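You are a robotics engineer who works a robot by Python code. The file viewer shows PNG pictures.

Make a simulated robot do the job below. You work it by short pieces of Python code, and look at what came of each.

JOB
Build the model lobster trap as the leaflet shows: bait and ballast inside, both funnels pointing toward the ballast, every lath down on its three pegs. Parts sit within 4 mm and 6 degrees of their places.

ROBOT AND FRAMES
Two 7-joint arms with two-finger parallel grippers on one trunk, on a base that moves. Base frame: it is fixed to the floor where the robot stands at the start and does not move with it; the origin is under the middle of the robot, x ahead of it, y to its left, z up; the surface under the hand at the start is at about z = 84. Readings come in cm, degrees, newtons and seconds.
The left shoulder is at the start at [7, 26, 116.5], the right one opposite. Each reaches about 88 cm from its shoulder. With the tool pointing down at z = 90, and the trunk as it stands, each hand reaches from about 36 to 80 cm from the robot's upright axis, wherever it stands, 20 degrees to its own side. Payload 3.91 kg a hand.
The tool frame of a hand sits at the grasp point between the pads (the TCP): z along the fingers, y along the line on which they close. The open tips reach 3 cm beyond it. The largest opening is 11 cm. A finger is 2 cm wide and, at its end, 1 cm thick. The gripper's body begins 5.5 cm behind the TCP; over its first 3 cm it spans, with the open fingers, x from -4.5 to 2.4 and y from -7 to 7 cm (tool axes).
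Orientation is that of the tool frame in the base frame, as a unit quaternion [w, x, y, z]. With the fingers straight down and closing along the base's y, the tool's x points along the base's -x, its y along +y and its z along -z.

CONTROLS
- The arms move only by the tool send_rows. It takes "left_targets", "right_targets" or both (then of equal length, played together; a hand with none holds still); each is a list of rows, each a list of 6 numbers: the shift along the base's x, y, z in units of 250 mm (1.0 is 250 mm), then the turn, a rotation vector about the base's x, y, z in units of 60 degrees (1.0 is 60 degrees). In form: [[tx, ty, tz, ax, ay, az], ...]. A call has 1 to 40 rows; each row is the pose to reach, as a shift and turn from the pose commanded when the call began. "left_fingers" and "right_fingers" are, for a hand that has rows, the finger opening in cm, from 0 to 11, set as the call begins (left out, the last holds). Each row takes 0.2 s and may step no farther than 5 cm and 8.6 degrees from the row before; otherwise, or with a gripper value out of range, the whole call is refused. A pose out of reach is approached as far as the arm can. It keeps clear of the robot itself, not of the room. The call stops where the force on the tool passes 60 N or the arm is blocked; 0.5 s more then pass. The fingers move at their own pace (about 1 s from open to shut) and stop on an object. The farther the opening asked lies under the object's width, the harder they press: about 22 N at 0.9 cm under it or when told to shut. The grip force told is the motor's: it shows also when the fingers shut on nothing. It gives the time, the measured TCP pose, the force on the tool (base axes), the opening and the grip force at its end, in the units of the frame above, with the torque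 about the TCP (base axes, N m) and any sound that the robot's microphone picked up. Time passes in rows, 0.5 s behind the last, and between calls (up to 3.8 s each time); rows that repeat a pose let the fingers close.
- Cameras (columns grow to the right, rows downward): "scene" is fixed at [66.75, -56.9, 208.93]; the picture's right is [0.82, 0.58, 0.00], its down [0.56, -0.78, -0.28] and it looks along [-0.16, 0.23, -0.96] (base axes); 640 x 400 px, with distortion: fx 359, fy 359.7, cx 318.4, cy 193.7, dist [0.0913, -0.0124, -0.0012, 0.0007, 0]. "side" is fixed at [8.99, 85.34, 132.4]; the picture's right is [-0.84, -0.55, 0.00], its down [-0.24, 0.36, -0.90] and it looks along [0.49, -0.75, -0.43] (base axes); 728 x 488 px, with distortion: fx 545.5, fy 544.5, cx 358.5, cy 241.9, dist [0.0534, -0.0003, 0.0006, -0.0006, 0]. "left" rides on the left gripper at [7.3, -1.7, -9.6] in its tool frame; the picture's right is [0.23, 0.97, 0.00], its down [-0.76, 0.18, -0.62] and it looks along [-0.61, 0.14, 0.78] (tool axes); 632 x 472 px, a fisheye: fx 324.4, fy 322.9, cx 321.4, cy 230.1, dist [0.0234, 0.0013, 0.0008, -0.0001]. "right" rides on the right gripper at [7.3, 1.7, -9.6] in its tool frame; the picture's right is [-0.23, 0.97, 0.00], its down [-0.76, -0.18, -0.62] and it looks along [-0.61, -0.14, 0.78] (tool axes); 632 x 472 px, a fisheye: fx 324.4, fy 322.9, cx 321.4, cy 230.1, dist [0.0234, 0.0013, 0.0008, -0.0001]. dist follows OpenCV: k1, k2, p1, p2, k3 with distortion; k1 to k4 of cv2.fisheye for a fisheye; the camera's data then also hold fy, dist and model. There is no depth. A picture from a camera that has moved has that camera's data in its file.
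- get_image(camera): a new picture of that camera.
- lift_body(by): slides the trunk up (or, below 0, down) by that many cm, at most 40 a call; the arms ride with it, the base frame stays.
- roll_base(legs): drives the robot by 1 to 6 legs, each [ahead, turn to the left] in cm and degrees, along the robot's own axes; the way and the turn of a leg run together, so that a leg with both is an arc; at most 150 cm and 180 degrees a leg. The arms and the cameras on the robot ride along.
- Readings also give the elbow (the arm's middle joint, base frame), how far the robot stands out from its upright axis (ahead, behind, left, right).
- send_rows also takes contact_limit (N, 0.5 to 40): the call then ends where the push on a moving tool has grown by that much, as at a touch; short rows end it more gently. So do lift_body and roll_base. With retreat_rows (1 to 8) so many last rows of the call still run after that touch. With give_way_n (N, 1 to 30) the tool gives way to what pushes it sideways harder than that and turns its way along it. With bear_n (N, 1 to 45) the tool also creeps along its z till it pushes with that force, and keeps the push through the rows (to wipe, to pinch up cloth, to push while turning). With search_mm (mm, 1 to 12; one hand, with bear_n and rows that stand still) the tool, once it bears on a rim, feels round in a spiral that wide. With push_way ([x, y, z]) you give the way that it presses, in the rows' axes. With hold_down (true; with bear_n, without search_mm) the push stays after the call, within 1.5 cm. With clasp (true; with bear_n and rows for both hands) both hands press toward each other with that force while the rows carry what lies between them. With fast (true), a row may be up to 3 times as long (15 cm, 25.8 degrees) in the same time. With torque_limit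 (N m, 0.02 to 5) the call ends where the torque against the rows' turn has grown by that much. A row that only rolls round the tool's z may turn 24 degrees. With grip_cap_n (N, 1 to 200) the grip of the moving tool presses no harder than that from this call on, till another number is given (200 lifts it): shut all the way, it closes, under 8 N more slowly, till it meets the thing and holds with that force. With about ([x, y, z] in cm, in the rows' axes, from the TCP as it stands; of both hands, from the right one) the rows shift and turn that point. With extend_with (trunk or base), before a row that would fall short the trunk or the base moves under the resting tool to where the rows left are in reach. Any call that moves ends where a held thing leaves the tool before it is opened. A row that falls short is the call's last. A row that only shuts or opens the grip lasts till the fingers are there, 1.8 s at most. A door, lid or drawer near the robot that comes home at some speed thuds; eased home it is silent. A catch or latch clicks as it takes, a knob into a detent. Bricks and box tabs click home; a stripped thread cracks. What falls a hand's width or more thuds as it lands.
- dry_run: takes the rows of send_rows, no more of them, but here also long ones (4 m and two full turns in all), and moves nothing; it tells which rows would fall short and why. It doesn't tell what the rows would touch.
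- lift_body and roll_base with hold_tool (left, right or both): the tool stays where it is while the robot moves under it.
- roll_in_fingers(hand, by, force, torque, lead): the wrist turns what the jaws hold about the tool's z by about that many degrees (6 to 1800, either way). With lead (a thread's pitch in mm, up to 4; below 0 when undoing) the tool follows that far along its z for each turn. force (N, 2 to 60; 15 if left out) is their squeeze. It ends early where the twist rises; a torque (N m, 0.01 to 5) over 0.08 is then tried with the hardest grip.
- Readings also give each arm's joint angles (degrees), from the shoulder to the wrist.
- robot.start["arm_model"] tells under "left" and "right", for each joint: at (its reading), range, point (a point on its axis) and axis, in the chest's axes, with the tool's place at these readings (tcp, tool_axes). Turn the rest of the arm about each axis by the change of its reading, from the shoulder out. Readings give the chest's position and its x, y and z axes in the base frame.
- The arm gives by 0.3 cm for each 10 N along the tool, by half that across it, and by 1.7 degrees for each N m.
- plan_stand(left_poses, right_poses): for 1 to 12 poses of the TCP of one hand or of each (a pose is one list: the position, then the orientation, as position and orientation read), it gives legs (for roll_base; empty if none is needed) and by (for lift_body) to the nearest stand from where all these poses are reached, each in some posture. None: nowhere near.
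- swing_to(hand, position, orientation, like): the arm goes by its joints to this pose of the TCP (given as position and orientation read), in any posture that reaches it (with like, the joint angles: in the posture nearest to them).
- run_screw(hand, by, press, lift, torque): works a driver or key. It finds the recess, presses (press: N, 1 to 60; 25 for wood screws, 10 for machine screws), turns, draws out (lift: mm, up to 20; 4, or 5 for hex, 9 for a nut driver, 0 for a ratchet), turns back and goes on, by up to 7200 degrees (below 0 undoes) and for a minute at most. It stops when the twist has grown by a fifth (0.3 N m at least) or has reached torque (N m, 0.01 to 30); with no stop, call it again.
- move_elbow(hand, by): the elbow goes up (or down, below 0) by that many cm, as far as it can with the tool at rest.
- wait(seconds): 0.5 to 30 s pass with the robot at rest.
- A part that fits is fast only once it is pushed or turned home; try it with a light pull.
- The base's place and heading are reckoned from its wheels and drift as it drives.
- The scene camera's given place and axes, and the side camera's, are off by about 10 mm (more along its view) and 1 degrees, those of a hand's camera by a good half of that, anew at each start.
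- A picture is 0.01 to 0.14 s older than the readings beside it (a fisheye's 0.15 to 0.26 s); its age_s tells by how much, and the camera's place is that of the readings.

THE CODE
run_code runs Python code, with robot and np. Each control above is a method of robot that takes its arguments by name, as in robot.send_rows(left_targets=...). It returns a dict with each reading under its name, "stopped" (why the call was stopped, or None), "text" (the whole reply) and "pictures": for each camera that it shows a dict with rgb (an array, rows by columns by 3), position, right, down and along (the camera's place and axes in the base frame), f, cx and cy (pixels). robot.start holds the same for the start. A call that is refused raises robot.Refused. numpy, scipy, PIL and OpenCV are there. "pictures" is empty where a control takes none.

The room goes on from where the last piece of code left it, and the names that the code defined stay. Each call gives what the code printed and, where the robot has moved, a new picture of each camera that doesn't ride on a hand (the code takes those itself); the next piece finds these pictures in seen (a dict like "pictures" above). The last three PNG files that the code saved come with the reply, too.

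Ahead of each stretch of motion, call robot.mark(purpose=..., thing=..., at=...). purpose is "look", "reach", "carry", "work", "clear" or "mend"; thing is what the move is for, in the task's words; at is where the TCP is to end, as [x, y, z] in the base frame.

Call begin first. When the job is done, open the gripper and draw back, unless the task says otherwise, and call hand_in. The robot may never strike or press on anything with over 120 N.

Request:
begin()

```text
The code runs in /workdir/runs/start0.
time_s: 0.0
left_position: [31.67, -1.52, 114.23]
left_orientation: [0.0, 0.0, 1.0, -0.001]
left_wrist_force: [0.9, -0.2, -0.5]
left_moment: [-0.01, 0.04, 0.0]
left_gripper_width: 11.01
left_grip_force: 0.1
left_joint angles: [139.4, 1.3, -92.1, 117.8, -61.1, 41.9, -143.2]
left_elbow: [31.92, 23.81, 145.07]
right_position: [38.17, -50.48, 117.4]
right_orientation: [0.0, -0.001, 1.0, 0.0]
right_wrist_force: [-0.2, 0.4, 0.1]
right_moment: [0.01, 0.03, -0.02]
right_gripper_width: 11.01
right_grip_force: 0.1
right_joint angles: [-5.6, 137.3, 10.1, 106.9, -74.3, 45.0, 120.3]
right_elbow: [12.85, -51.2, 144.38]
trunk travel left (down, up): [-67.5, 26.5]
robot x, y, heading: [0.26, 0.27, -0.0]
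stands out: [43.5, 28.4, 32.3, 59.3]
chest position: [0.09, -0.04, 116.5]
chest axes: [[1.0, 0.0, -0.0001], [0.0, 1.0, 0.0002], [0.0001, -0.0002, 1.0]]
at 0 s; pictures: scene, side
```

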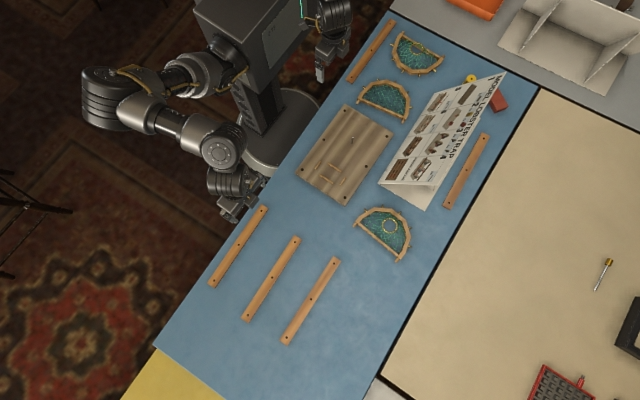

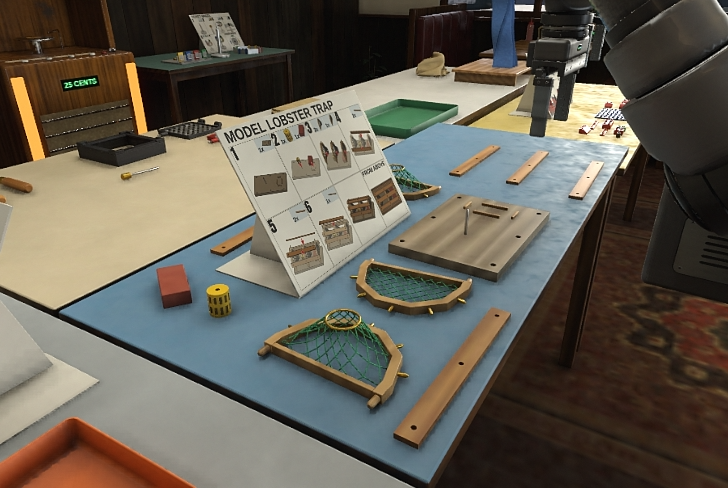

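```python
import cv2, pickle, os
from PIL import Image
print(robot.start.keys())
print(robot.start['text'])
print(robot.start['arm_model'])
P={}
for c in ['scene','side','left','right']:
    r=robot.get_image(camera=c)
    P[c]=r['pictures'][c]
    print(c,{k:v for k,v in P[c].items() if k!='rgb'})
def save(img,name,scale=1,crop=None):
    if crop: img=img[crop[1]:crop[3],crop[0]:crop[2]]
    if scale!=1: img=cv2.resize(img,None,fx=scale,fy=scale,interpolation=cv2.INTER_CUBIC)
    Image.fromarray(img).save(name)
save(P['left']['rgb'],'l.png',2)
save(P['right']['rgb'],'r.png',2)
save(P['side']['rgb'],'s.png',5,(200,80,430,310))
print(os.getcwd())
```

```text
dict_keys(['stopped', 'text', 'time_s', 'left_position', 'left_orientation', 'left_wrist_force', 'left_moment', 'left_gripper_width', 'left_grip_force', 'left_joint angles', 'left_elbow', 'right_position', 'right_orientation', 'right_wrist_force', 'right_moment', 'right_gripper_width', 'right_grip_force', 'right_joint angles', 'right_elbow', 'trunk travel left (down, up)', 'robot x, y, heading', 'stands out', 'chest position', 'chest axes', 'pictures', 'arm_model'])
time_s: 0.0
left_position: [31.67, -1.52, 114.23]
left_orientation: [0.0, 0.0, 1.0, -0.001]
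left_wrist_force: [0.9, -0.2, -0.5]
left_moment: [-0.01, 0.04, 0.0]
left_gripper_width: 11.01
left_grip_force: 0.1
left_joint angles: [139.4, 1.3, -92.1, 117.8, -61.1, 41.9, -143.2]
left_elbow: [31.92, 23.81, 145.07]
right_position: [38.17, -50.48, 117.4]
right_orientation: [0.0, -0.001, 1.0, 0.0]
right_wrist_force: [-0.2, 0.4, 0.1]
right_moment: [0.01, 0.03, -0.02]
right_gripper_width: 11.01
right_grip_force: 0.1
right_joint angles: [-5.6, 137.3, 10.1, 106.9, -74.3, 45.0, 120.3]
right_elbow: [12.85, -51.2, 144.38]
trunk travel left (down, up): [-67.5, 26.5]
robot x, y, heading: [0.26, 0.27, -0.0]
stands out: [43.5, 28.4, 32.3, 59.3]
chest position: [0.09, -0.04, 116.5]
chest axes: [[1.0, 0.0, -0.0001], [0.0, 1.0, 0.0002], [0.0001, -0.0002, 1.0]]
{'left': {'at': [139.36, 1.34, -92.14, 117.81, -61.08, 41.91, -143.23], 'range': [[-66.0, 170.0], [-23.0, 147.0], [-147.0, 147.0], [2.0, 144.0], [-84.0, 84.0], [-115.0, 115.0], [-172.0, 172.0]], 'point': [[6.99, 18.8, 0.0], [6.99, 26.04, 0.0], [14.38, 26.31, 8.62], [31.75, 23.84, 28.69], [27.45, 1.69, 22.42], [31.6, -1.41, 16.65], [31.6, -1.41, 11.15]], 'axis': [[0.0, -1.0, 0.0002], [-0.7589, 0.0001, 0.6512], [-0.651, -0.0236, -0.7587], [0.7578, 0.0371, -0.6514], [-0.5961, 0.4453, -0.6681], [0.5987, 0.801, -0.0003], [-0.0001, 0.0004, 1.0]], 'slides': [False, False, False, False, False, False, False], 'tcp': [31.6, -1.42, -2.35], 'tool_axes': [[-1.0, 0.0, -0.0001], [0.0, 1.0, -0.0004], [0.0001, -0.0004, -1.0]]}, 'right': {'at': [-5.63, 137.34, 10.1, 106.87, -74.28, 44.97, 120.29], 'range': [[-66.0, 170.0], [-23.0, 147.0], [-147.0, 147.0], [2.0, 144.0], [-84.0, 84.0], [-115.0, 115.0], [-172.0, 172.0]], 'point': [[6.99, -18.75, 0.01], [6.99, -25.99, 0.01], [7.8, -33.68, 8.32], [12.79, -51.23, 27.78], [35.43, -45.69, 25.53], [38.19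, -50.42, 20.04], [38.19, -50.42, 14.54]], 'axis': [[0.0, -1.0, 0.0002], [-0.9952, 0.0, 0.098], [0.0721, -0.6775, 0.732], [-0.1092, 0.7242, 0.6809], [0.3567, -0.6108, 0.7068], [0.8635, 0.5044, 0.0001], [0.0002, -0.0001, -1.0]], 'slides': [False, False, False, False, False, False, False], 'tcp': [38.19, -50.43, 1.04], 'tool_axes': [[-1.0, 0.0, -0.0002], [0.0, 1.0, -0.0001], [0.0002, -0.0001, -1.0]]}}
scene {'position': array([ 66.75, -56.9 , 208.93]), 'right': array([0.8153, 0.5791, 0.    ]), 'down': array([ 0.5566, -0.7836, -0.2761]), 'along': array([-0.1599,  0.2251, -0.9611]), 'f': 359.0, 'cx': 318.4, 'cy': 193.7, 'fy': 359.7, 'dist': array([ 0.0913, -0.0124, -0.0012,  0.0007,  0.    ]), 'model': 'radial', 'age_s': 0.019}
side {'position': array([  8.99,  85.34, 132.4 ]), 'right': array([-0.8365, -0.5479,  0.    ]), 'down': array([-0.2367,  0.3614, -0.9018]), 'along': array([ 0.4941, -0.7544, -0.4321]), 'f': 545.5, 'cx': 358.5, 'cy': 241.9, 'fy': 544.5, 'dist': array([ 0.0534, -0.0003,  0.0006, -0.0006,  0.    ]), 'model': 'radial', 'age_s': 0.022}
left {'position': array([ 24.41,  -3.27, 123.65]), 'right': array([-2.257e-01,  9.742e-01,  7.000e-04]), 'down': array([0.7626, 0.1762, 0.6224]), 'along': array([ 0.6063,  0.141 , -0.7827]), 'f': 324.4, 'cx': 321.4, 'cy': 230.1, 'fy': 322.9, 'dist': array([ 0.0234,  0.0013,  0.0008, -0.0001]), 'model': 'fisheye', 'age_s': 0.184}
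right {'position': array([ 30.93, -48.75, 127.18]), 'right': array([2.265e-01, 9.740e-01, 4.000e-04]), 'down': array([ 0.7622, -0.1776,  0.6226]), 'along': array([ 0.6064, -0.1407, -0.7825]), 'f': 324.4, 'cx': 321.4, 'cy': 230.1, 'fy': 322.9, 'dist': array([ 0.0234,  0.0013,  0.0008, -0.0001]), 'model': 'fisheye', 'age_s': 0.206}
/workdir/runs/start0
at 0 s; pictures: l.png, r.png, s.png
```

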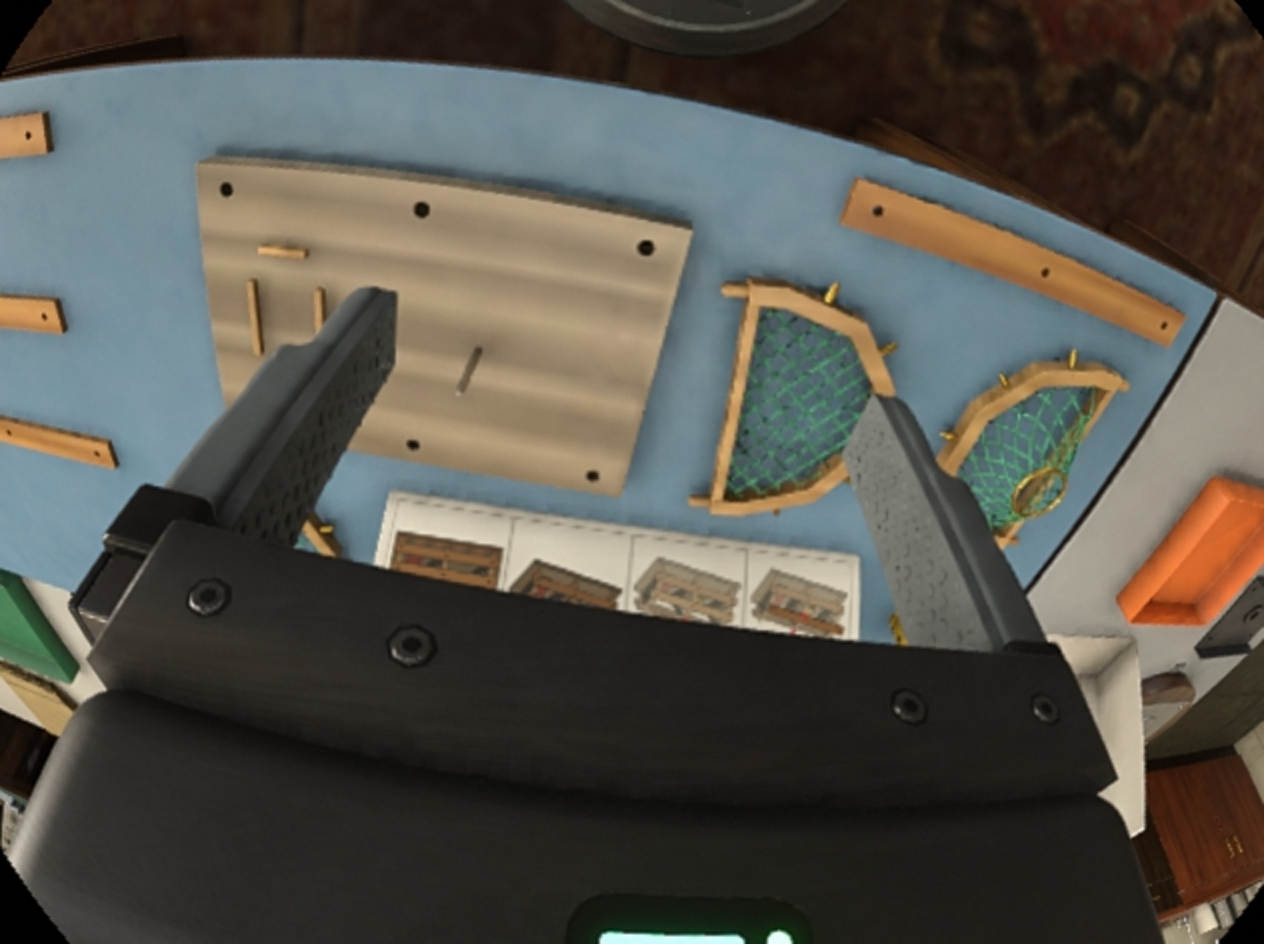

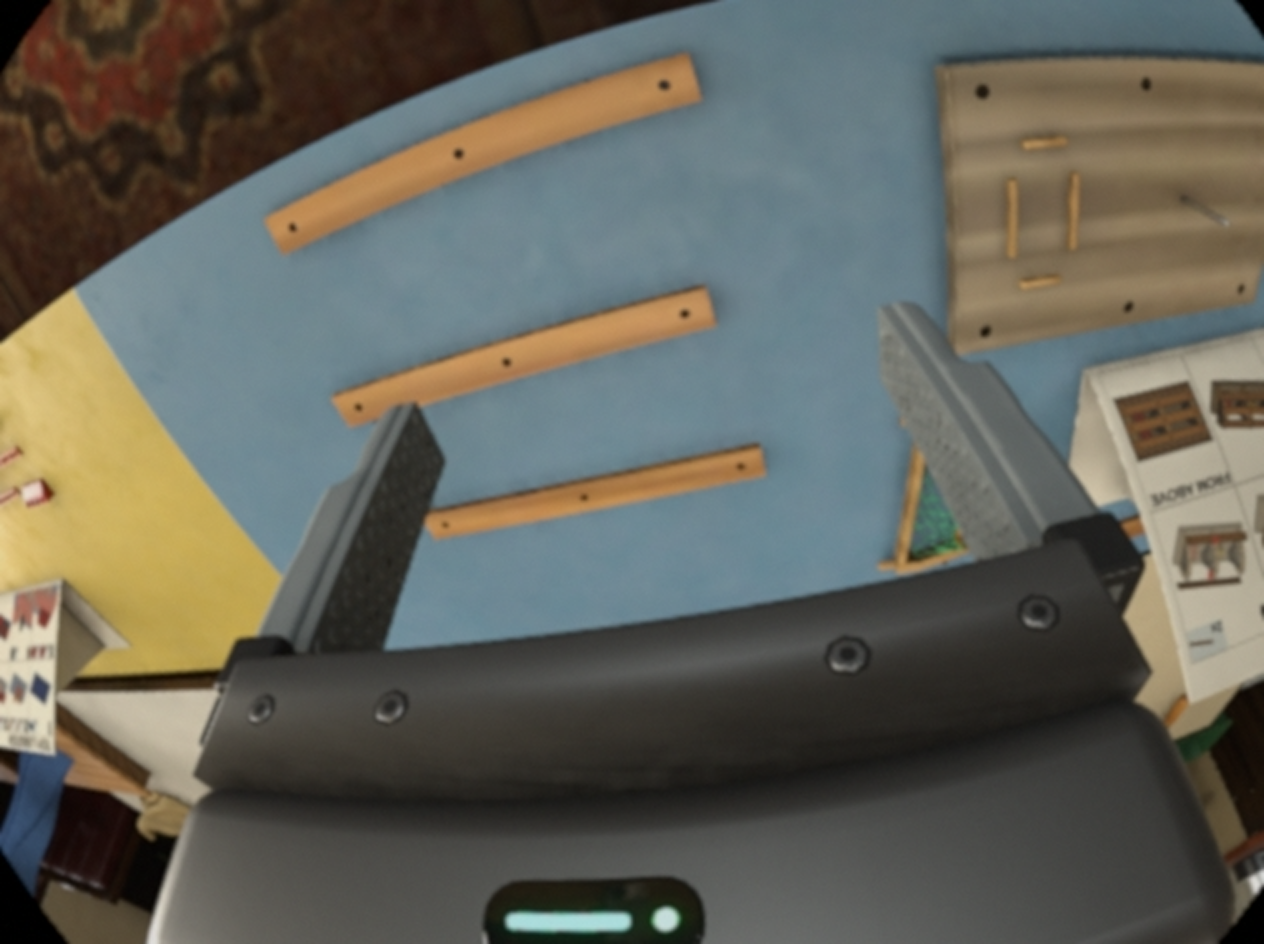

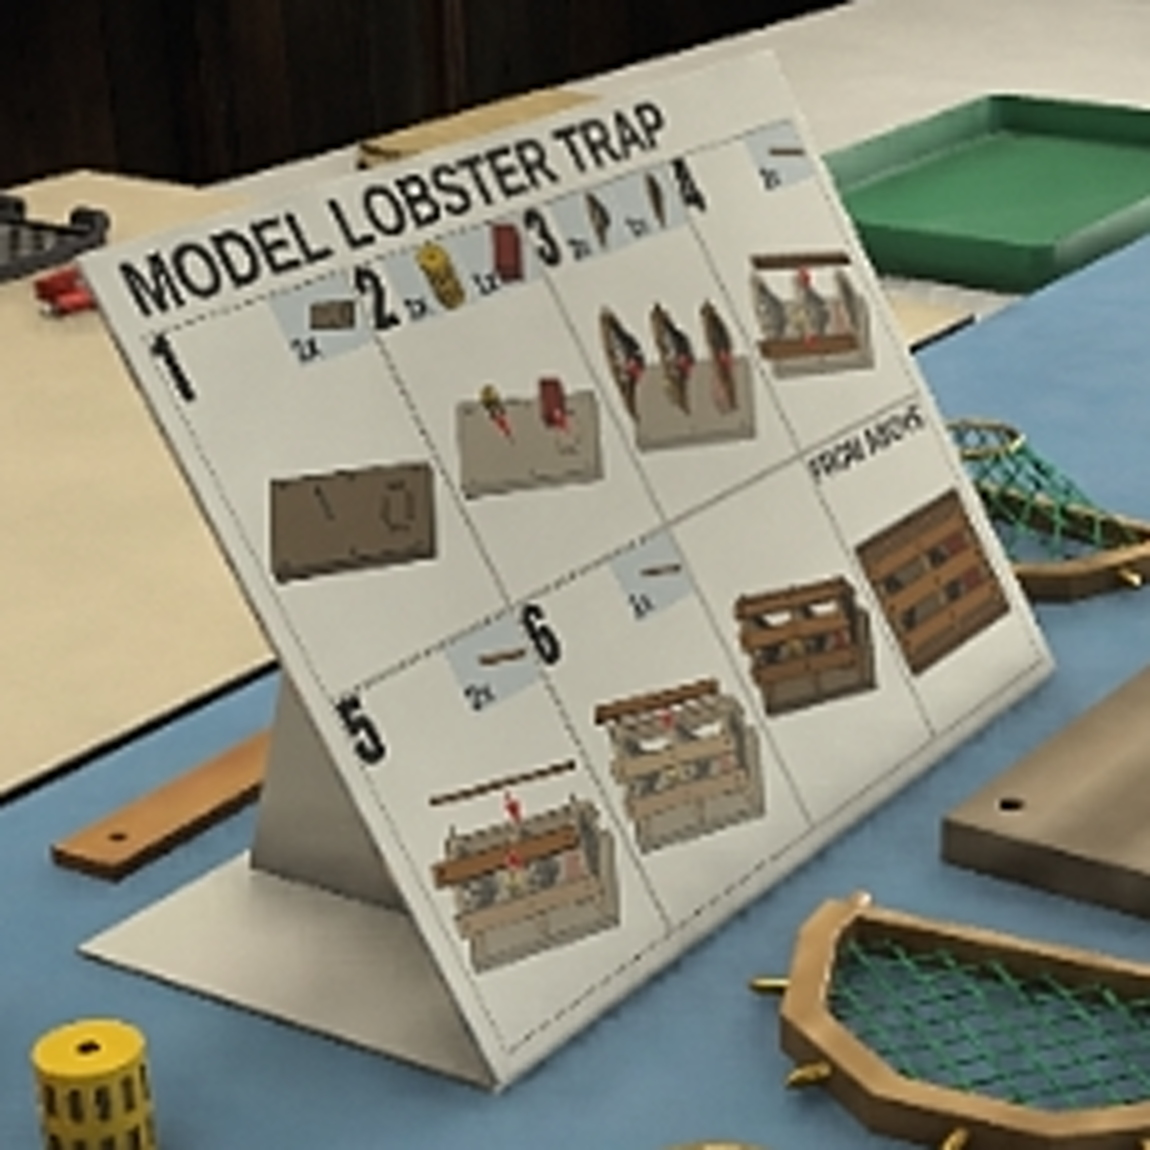

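```python
def grab(c,n=1):
    ims=[]
    for i in range(n):
        p=robot.get_image(camera=c)['pictures'][c]; ims.append(p['rgb'].astype(np.float32))
    p=dict(p); p['rgb']=np.clip(np.mean(ims,0)+0.5,0,255).astype(np.uint8)
    return p
P0={c:grab(c,8) for c in ['scene','side','left','right']}
def Kof(p): return np.array([[p['f'],0,p['cx']],[0,p['fy'],p['cy']],[0,0,1.]])
def Rof(p): return np.array([p['right'],p['down'],p['along']],float)
def proj(p,X):
    X=np.atleast_2d(np.array(X,float)); Y=(X-p['position'])@Rof(p).T
    if p['model']=='fisheye':
        r=np.hypot(Y[:,0],Y[:,1]); th=np.arctan2(r,Y[:,2]); k=p['dist']
        td=th*(1+k[0]*th**2+k[1]*th**4+k[2]*th**6+k[3]*th**8)
        s=td/np.maximum(r,1e-9)
        return np.c_[p['f']*Y[:,0]*s+p['cx'],p['fy']*Y[:,1]*s+p['cy']]
    x=Y[:,0]/Y[:,2]; y=Y[:,1]/Y[:,2]; r2=x*x+y*y; k1,k2,p1,p2,k3=p['dist']
    d=1+k1*r2+k2*r2**2+k3*r2**3
    return np.c_[p['f']*(x*d+2*p1*x*y+p2*(r2+2*x*x))+p['cx'],p['fy']*(y*d+p1*(r2+2*y*y)+2*p2*x*y)+p['cy']]
def ray(p,uv):
    uv=np.atleast_2d(np.array(uv,float))
    if p['model']=='fisheye':
        x=(uv[:,0]-p['cx'])/p['f']; y=(uv[:,1]-p['cy'])/p['fy']; td=np.hypot(x,y); th=td.copy(); k=p['dist']
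        for i in range(20): th=td/(1+k[0]*th**2+k[1]*th**4+k[2]*th**6+k[3]*th**8)
        s=np.sin(th)/np.maximum(td,1e-9); d=np.c_[x*s,y*s,np.cos(th)]
    else:
        u=cv2.undistortPoints(uv.reshape(-1,1,2),Kof(p),np.array(p['dist'])).reshape(-1,2)
        d=np.c_[u,np.ones(len(u))]; d/=np.linalg.norm(d,axis=1)[:,None]
    return d@Rof(p)
def onz(p,uv,z):
    d=ray(p,uv); t=(z-p['position'][2])/d[:,2]
    return p['position']+d*t[:,None]
def ortho(p,x0,x1,y0,y1,z,s=20,grid=True):
    # picture: up = +x, left = +y
    H=int((x1-x0)*s); W=int((y1-y0)*s)
    r,c=np.mgrid[0:H,0:W]
    X=np.c_[(x1-r/s).ravel(),(y1-c/s).ravel(),np.full(H*W,z)]
    uv=proj(p,X).astype(np.float32)
    im=cv2.remap(p['rgb'],uv[:,0].reshape(H,W),uv[:,1].reshape(H,W),cv2.INTER_CUBIC)
    if grid:
        st=5 if (x1-x0)>25 else 1 if (x1-x0)<13 else 2
        for x in range(int(np.ceil(x0/st))*st,int(x1)+1,st):
            rr=int((x1-x)*s); cv2.line(im,(0,rr),(12,rr),(255,255,0),1); cv2.putText(im,str(x),(14,rr+4),0,0.45,(255,255,0),1)
            for y in range(int(np.ceil(y0/st))*st,int(y1)+1,st):
                cv2.circle(im,(int((y1-y)*s),rr),1,(255,0,255),-1)
        for y in range(int(np.ceil(y0/st))*st,int(y1)+1,st):
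            cc=int((y1-y)*s); cv2.line(im,(cc,0),(cc,12),(255,255,0),1); cv2.putText(im,str(y),(cc-10,26),0,0.45,(255,255,0),1)
    return im
src=np.float32([[80,257],[770,52],[1055,662],[497,1090]])/5+np.float32([200,80])-0.4
Hm=cv2.getPerspectiveTransform(src,np.float32([[0,0],[1500,0],[1500,1000],[0,1000]]))
save(cv2.warpPerspective(P0['side']['rgb'],Hm,(1500,1000),flags=cv2.INTER_LANCZOS4),'a.png')
save(ortho(P0['scene'],20,90,-80,50,84,12),'b.png')
save(P0['side']['rgb'],'c.png',4,(140,170,560,460))
```

```text
at 0 s; pictures: a.png, b.png, c.png
```

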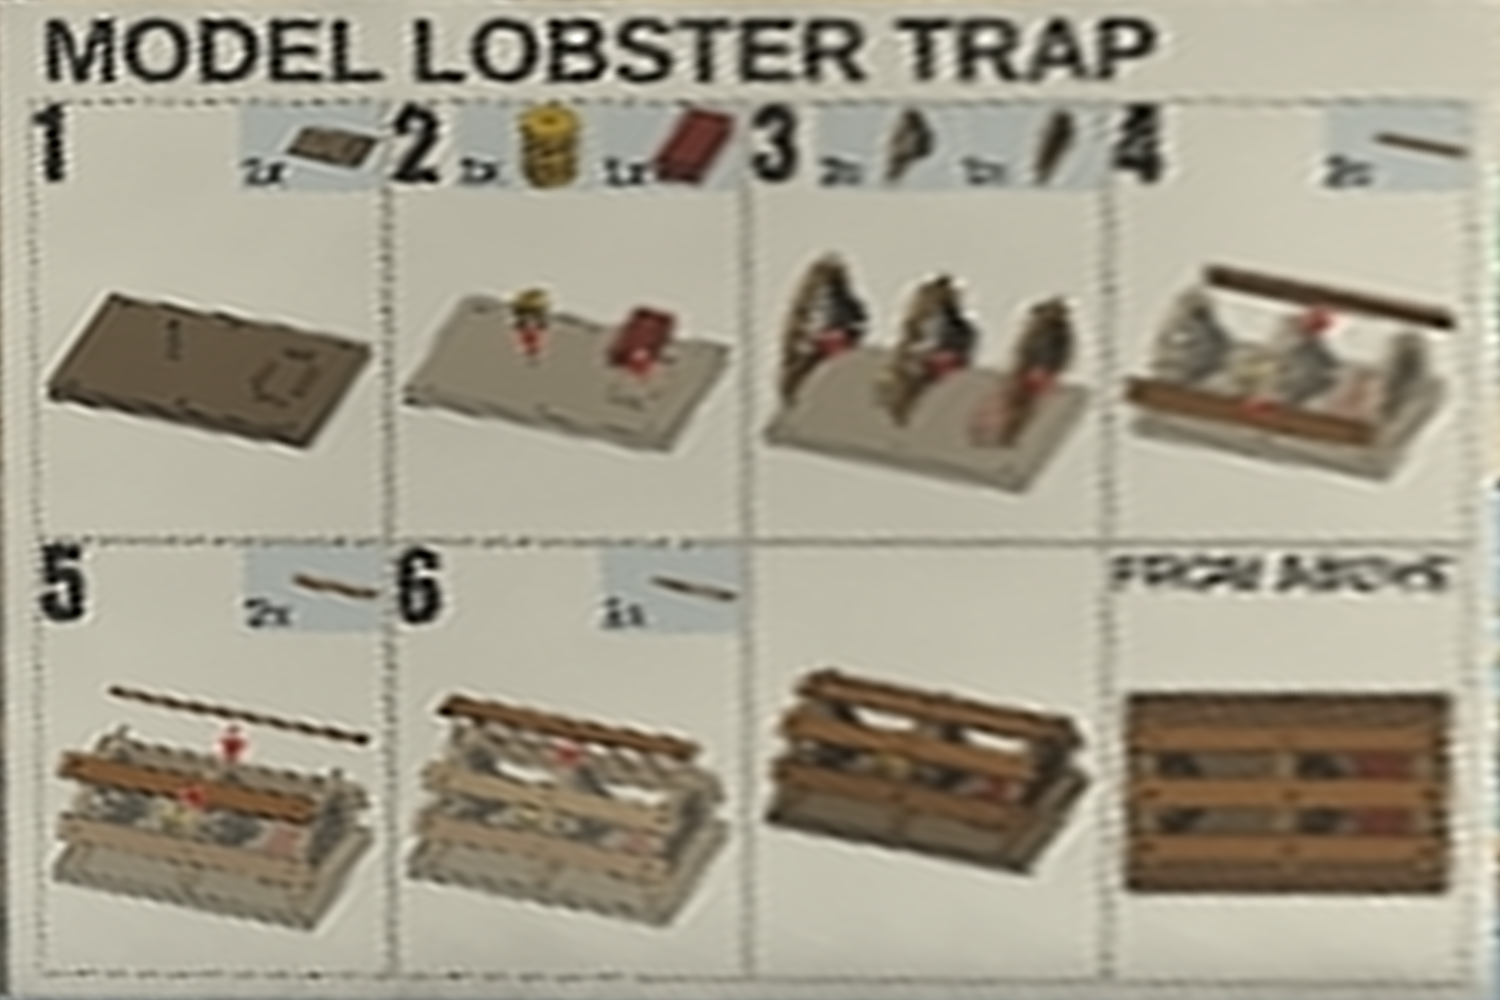

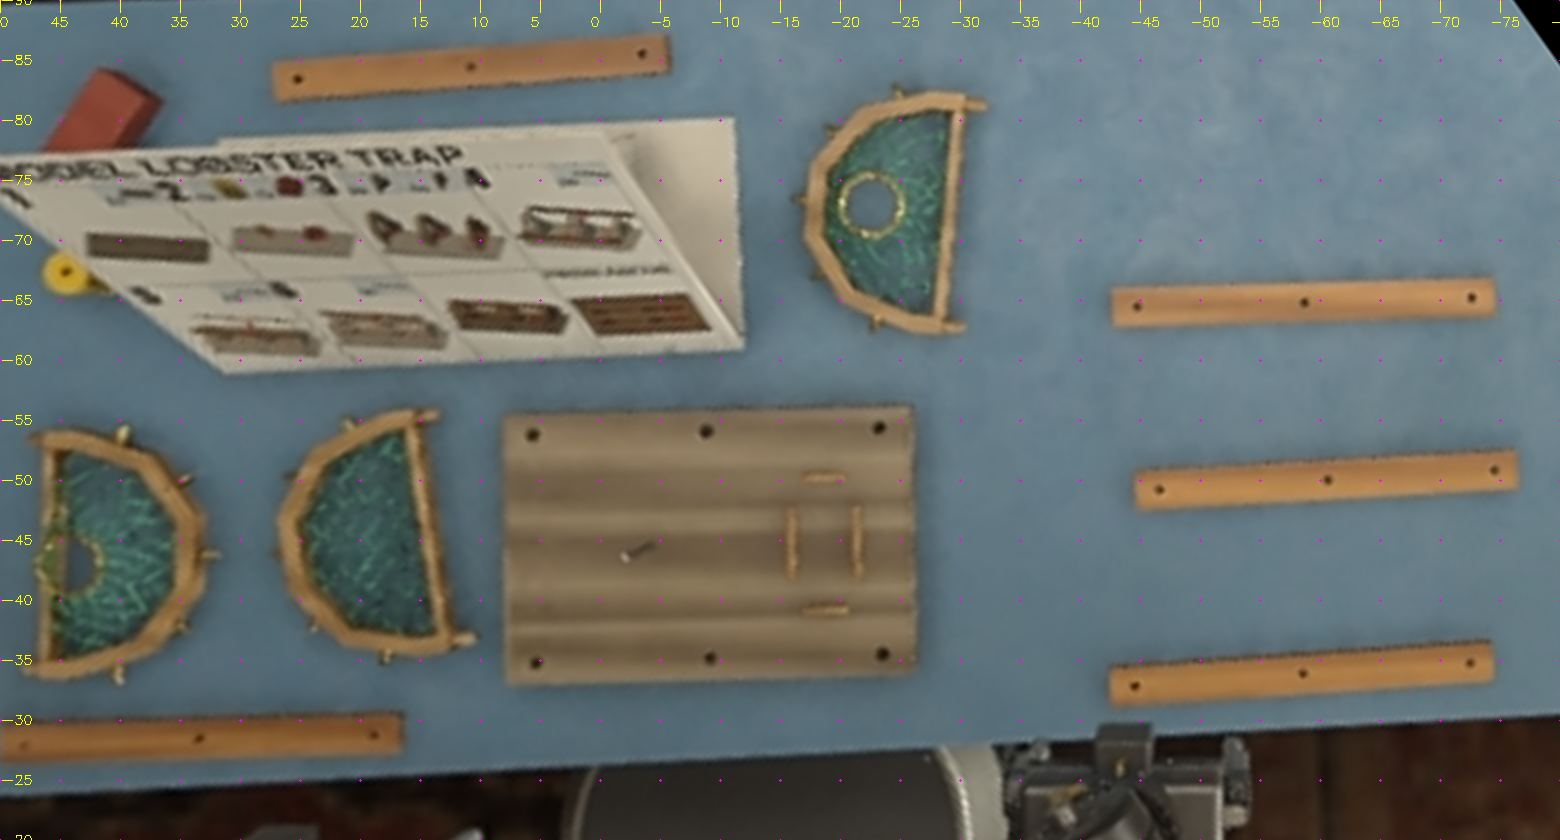

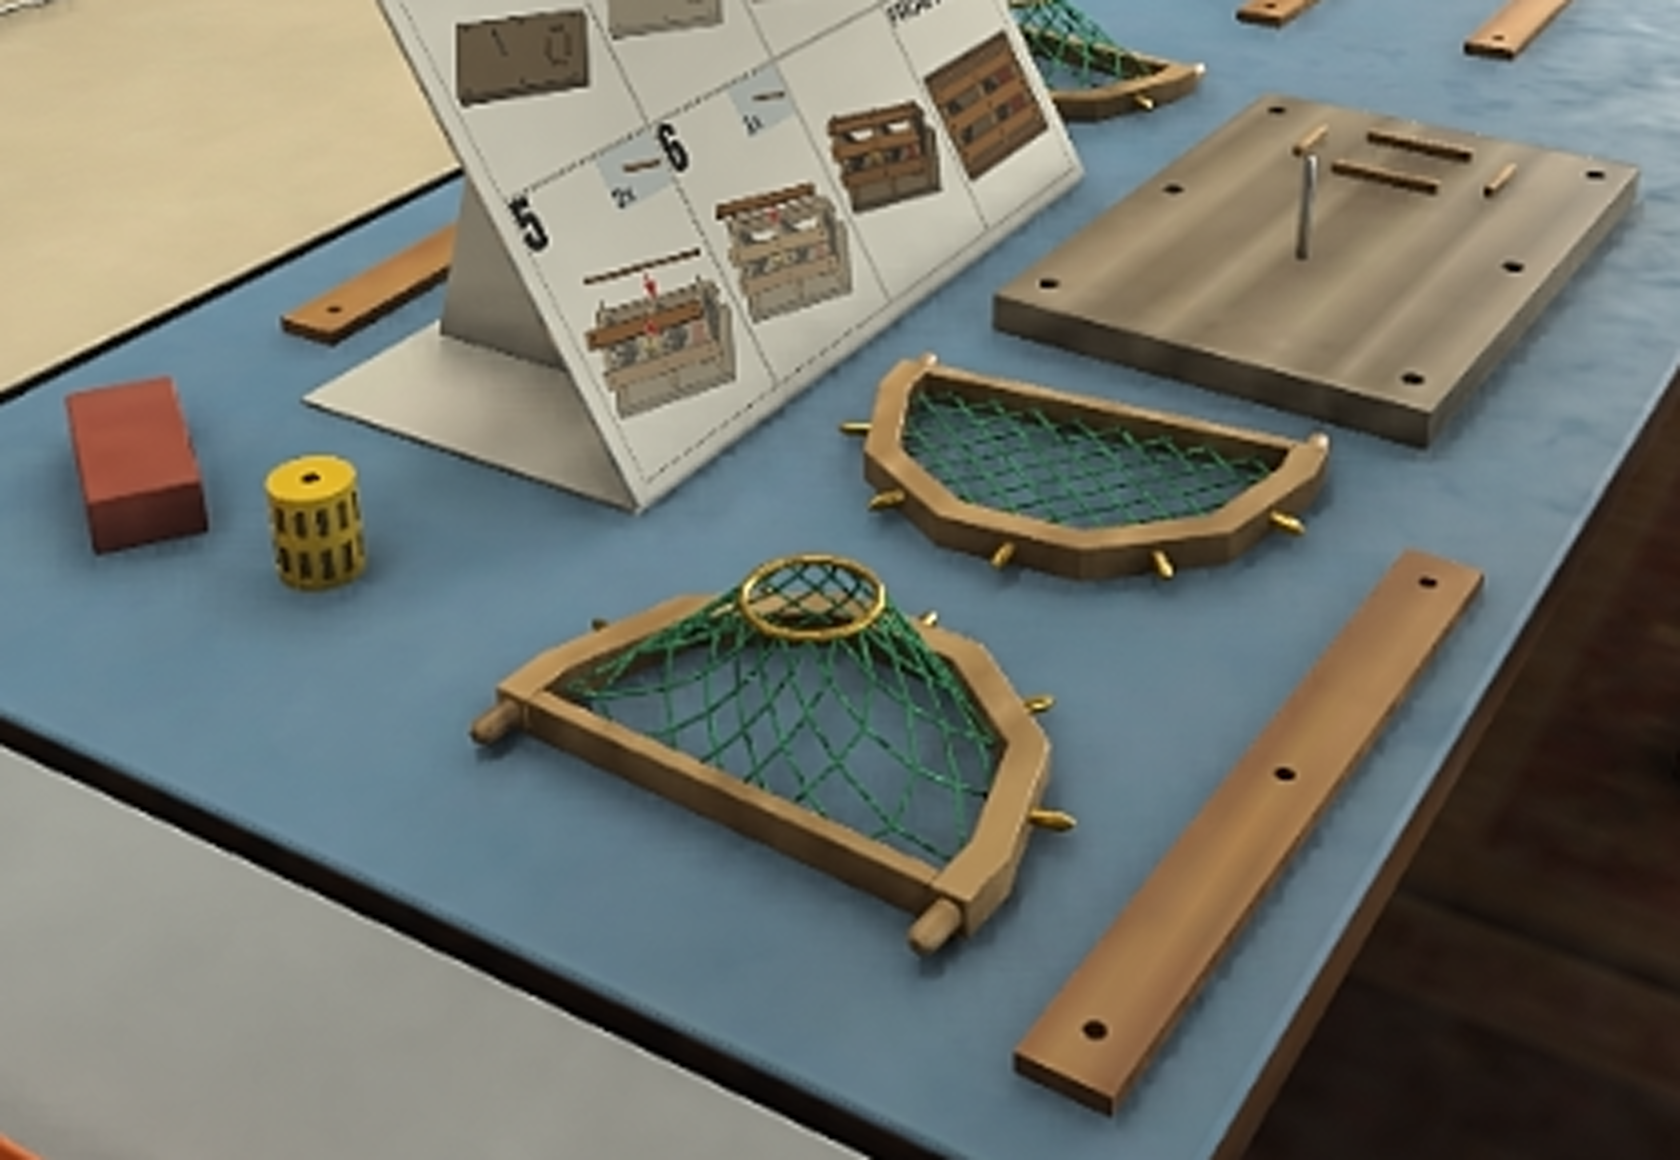

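```python
from scipy.spatial.transform import Rotation as Rot
from scipy.optimize import least_squares
np.set_printoptions(precision=2,suppress=True,linewidth=160)
def blob(p,uv,rad=5,it=3):
    g=p['rgb'].astype(float)[:,:,0]
    u,v=uv
    for i in range(it):
        u0,v0=int(round(u)),int(round(v))
        yy,xx=np.mgrid[v0-rad:v0+rad+1,u0-rad:u0+rad+1]
        ok=(yy>=0)&(xx>=0)&(yy<g.shape[0])&(xx<g.shape[1])&(np.hypot(xx-u,yy-v)<=rad)
        w=g[yy[ok],xx[ok]]
        bg=np.percentile(w,70); lo=w.min()
        ww=np.clip(bg-0.3*(bg-lo)-w,0,None)
        u=(ww*xx[ok]).sum()/ww.sum(); v=(ww*yy[ok]).sum()/ww.sum()
    return np.array([u,v])
def up(u,v,s,c=(0,0)): return np.array([(u+0.5)/s-0.5+c[0],(v+0.5)/s-0.5+c[1]])
def so(x,y): return proj(P0['scene'],[x,y,84])[0]
def o2(u,v): return so(90-v/12,50-u/12)
obs={'scene':{},'side':{},'left':{},'right':{}}
# base holes: n/f near/far, L M R
sc={'nL':(536,663),'nM':(710,658),'nR':(883,654),'fL':(532,435),'fM':(706,431),'fR':(879,428),
 'A1':(1135,686),'A2':(1303,673),'A3':(1470,663),'B1':(1160,490),'B2':(1328,480),'B3':(1495,470),'C1':(1137,306),'C2':(1304,302),'C3':(1472,297),
 'D1':(24,746),'D2':(199,738),'D3':(374,735),'E1':(298,79),'E2':(471,66),'E3':(642,54),'bait':(66,272)}
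for k,v in sc.items(): obs['scene'][k]=blob(P0['scene'],o2(*v),2)
sd={'nL':(1413,379),'nM':(1513,267),'nR':(1595,175),'fL':(1048,284),'fM':(1174,189),'fR':(1277,110),'D1':(1095,1029),'D2':(1285,774),'D3':(1428,582),'E1':(334,310),'bait':(312,478),'A1':(1497,38),'B1':(1272,6)}
for k,v in sd.items(): obs['side'][k]=blob(P0['side'],up(*v,4,(140,170)),4 if k[0] in 'nfD' else 3 if k=='bait' else 2)
lf={'nL':(646,248),'nM':(421,209),'nR':(226,189),'fL':(592,476),'fM':(413,444),'D1':(1164,325),'D2':(1045,272),'D3':(878,211),'A1':(28,135),'B1':(44,316),'C1':(97,452)}
for k,v in lf.items(): obs['left'][k]=blob(P0['left'],up(*v,2),7 if k[0] in 'n' else 5 if k[0]=='f' else 4 if k!='C1' else 3)
rt={'nM':(1146,84),'nR':(982,92),'fL':(1241,289),'fM':(1128,307),'fR':(985,331),'A1':(664,85),'A2':(458,154),'A3':(292,228),'B1':(685,314),'B2':(506,362),'B3':(358,407),'C1':(740,466),'C2':(584,497),'C3':(445,525)}
for k,v in rt.items(): obs['right'][k]=blob(P0['right'],up(*v,2),5 if k[0]!='C' else 4)
def adj(p,d):
    q=dict(p); R=Rot.from_rotvec(np.radians(d[3:])).as_matrix()@Rof(p).T
    q['right'],q['down'],q['along']=R.T; q['position']=p['position']+d[:3]; return q
names=list(sc.keys()); cams=list(obs)
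X0=np.array([onz(P0['scene'],obs['scene'][k],85)[0] for k in names])
def unpack(x):
    D=x[:24].reshape(4,6); X=np.c_[x[24:24+2*len(names)].reshape(-1,2),[x[-3] if k[0] in 'nf' else x[-1] if k=='bait' else x[-2] for k in names]]
    return D,X
def res(x):
    D,X=unpack(x); r=[]
    for i,c in enumerate(cams):
        q=adj(P0[c],D[i]); ks=list(obs[c])
        r+=list(((proj(q,X[[names.index(k) for k in ks]])-np.array([obs[c][k] for k in ks]))/0.25).ravel())
        s=(0.7,0.7) if i<2 else (0.35,0.35)
        r+=list(D[i,:3]/s[0])+list(D[i,3:]/s[1])
    return np.array(r)
sol=least_squares(res,np.r_[np.zeros(24),X0[:,:2].ravel(),86,84.7,89],loss='soft_l1')
D,X=unpack(sol.x); print(D); print(np.sqrt(np.mean(sol.fun**2)))
W=dict(zip(names,X))
for k in names: print(k,W[k])
C0={c:adj(P0[c],D[i]) for i,c in enumerate(cams)}
for c in cams: print(c,{k:np.round(proj(C0[c],W[k])[0]-v,1).tolist() for k,v in obs[c].items()})
for a,b in [('nL','nM'),('nM','nR'),('fL','fM'),('fM','fR'),('nL','fL'),('nM','fM'),('nR','fR')]+[(l+'1',l+'2') for l in 'ABCDE']+[(l+'2',l+'3') for l in 'ABCDE']: print(a,b,round(np.linalg.norm(W[a]-W[b]),2),end='; ')
save(ortho(C0['left'],25,62,8,52,85.5,32),'a.png')
save(ortho(C0['side'],25,62,8,52,85.5,32),'b.png')
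save(ortho(C0['scene'],55,90,-40,-10,85.5,32),'c.png')
```

```text
[[ 0.34 -0.28  0.23 -1.58 -0.65 -0.05]
 [ 0.38 -0.36  0.    0.44 -0.06  0.44]
 [ 0.1   0.11 -0.03 -0.27  0.14  0.48]
 [-0.38  0.04 -0.03  0.07 -0.26 -0.08]]
28.5411046213586
nL [37.46 -0.03 85.82]
nM [ 37.75 -13.98  85.82]
nR [ 37.98 -27.93  85.82]
fL [55.89  0.29 85.82]
fM [ 56.14 -13.65  85.82]
fR [ 56.39 -27.58  85.82]
A1 [ 34.94 -48.33  84.73]
A2 [ 35.82 -62.22  84.73]
A3 [ 36.69 -76.13  84.73]
B1 [ 51.13 -50.37  84.73]
B2 [ 51.89 -64.3   84.73]
B3 [ 52.64 -78.18  84.73]
C1 [ 66.23 -48.48  84.73]
C2 [ 66.51 -62.39  84.73]
C3 [ 66.95 -76.32  84.73]
D1 [30.98 41.35 84.73]
D2 [31.22 27.42 84.73]
D3 [31.45 13.48 84.73]
E1 [84.9  19.88 84.73]
E2 [85.99  5.96 84.73]
E3 [87.1  -7.89 84.73]
bait [69.17 35.65 88.17]
scene {'nL': [-0.0, -0.1], 'nM': [-0.1, -0.1], 'nR': [0.1, -0.0], 'fL': [-0.1, 0.0], 'fM': [-0.0, 0.1], 'fR': [0.0, -0.0], 'A1': [0.0, 0.0], 'A2': [-0.1, -0.0], 'A3': [0.1, 0.1], 'B1': [0.1, 0.0], 'B2': [0.1, 0.0], 'B3': [0.1, 0.1], 'C1': [0.0, -0.2], 'C2': [-0.2, -0.0], 'C3': [-0.1, -0.0], 'D1': [1.0, 1.0], 'D2': [-0.2, -0.1], 'D3': [-0.0, -0.2], 'E1': [-0.0, -0.0], 'E2': [0.0, -0.0], 'E3': [0.0, -0.0], 'bait': [0.1, -0.0]}
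side {'nL': [-0.3, 0.1], 'nM': [-0.6, -0.3], 'nR': [-0.3, -0.3], 'fL': [0.1, 0.1], 'fM': [-0.2, -0.0], 'fR': [0.0, -0.2], 'D1': [0.2, 0.2], 'D2': [0.0, -0.0], 'D3': [-0.1, -0.2], 'E1': [-0.0, -0.0], 'bait': [0.0, 0.0], 'A1': [62.4, 13.2], 'B1': [56.7, 7.0]}
left {'nL': [-0.1, -0.1], 'nM': [-0.1, -0.0], 'nR': [0.1, -0.1], 'fL': [0.1, 0.0], 'fM': [0.1, -0.1], 'D1': [-0.1, 0.2], 'D2': [0.0, 0.1], 'D3': [0.0, -0.1], 'A1': [-0.1, 0.2], 'B1': [-0.0, 0.1], 'C1': [-0.0, 0.0]}
right {'nM': [0.1, -0.2], 'nR': [-0.1, -0.1], 'fL': [-0.1, 0.2], 'fM': [-0.1, -0.1], 'fR': [0.0, 0.0], 'A1': [0.0, 0.0], 'A2': [0.0, 0.0], 'A3': [-0.0, -0.1], 'B1': [0.1, 0.1], 'B2': [-0.0, -0.0], 'B3': [0.0, -0.1], 'C1': [-0.1, 0.1], 'C2': [0.0, 0.1], 'C3': [0.0, 0.0]}
nL nM 13.96; nM nR 13.95; fL fM 13.94; fM fR 13.94; nL fL 18.43; nM fM 18.4; nR fR 18.41; A1 A2 13.92; B1 B2 13.95; C1 C2 13.91; D1 D2 13.93; E1 E2 13.96; A2 A3 13.94; B2 B3 13.89; C2 C3 13.93; D2 D3 13.93; E2 E3 13.9;
at 0 s; pictures: a.png, b.png, c.png
```

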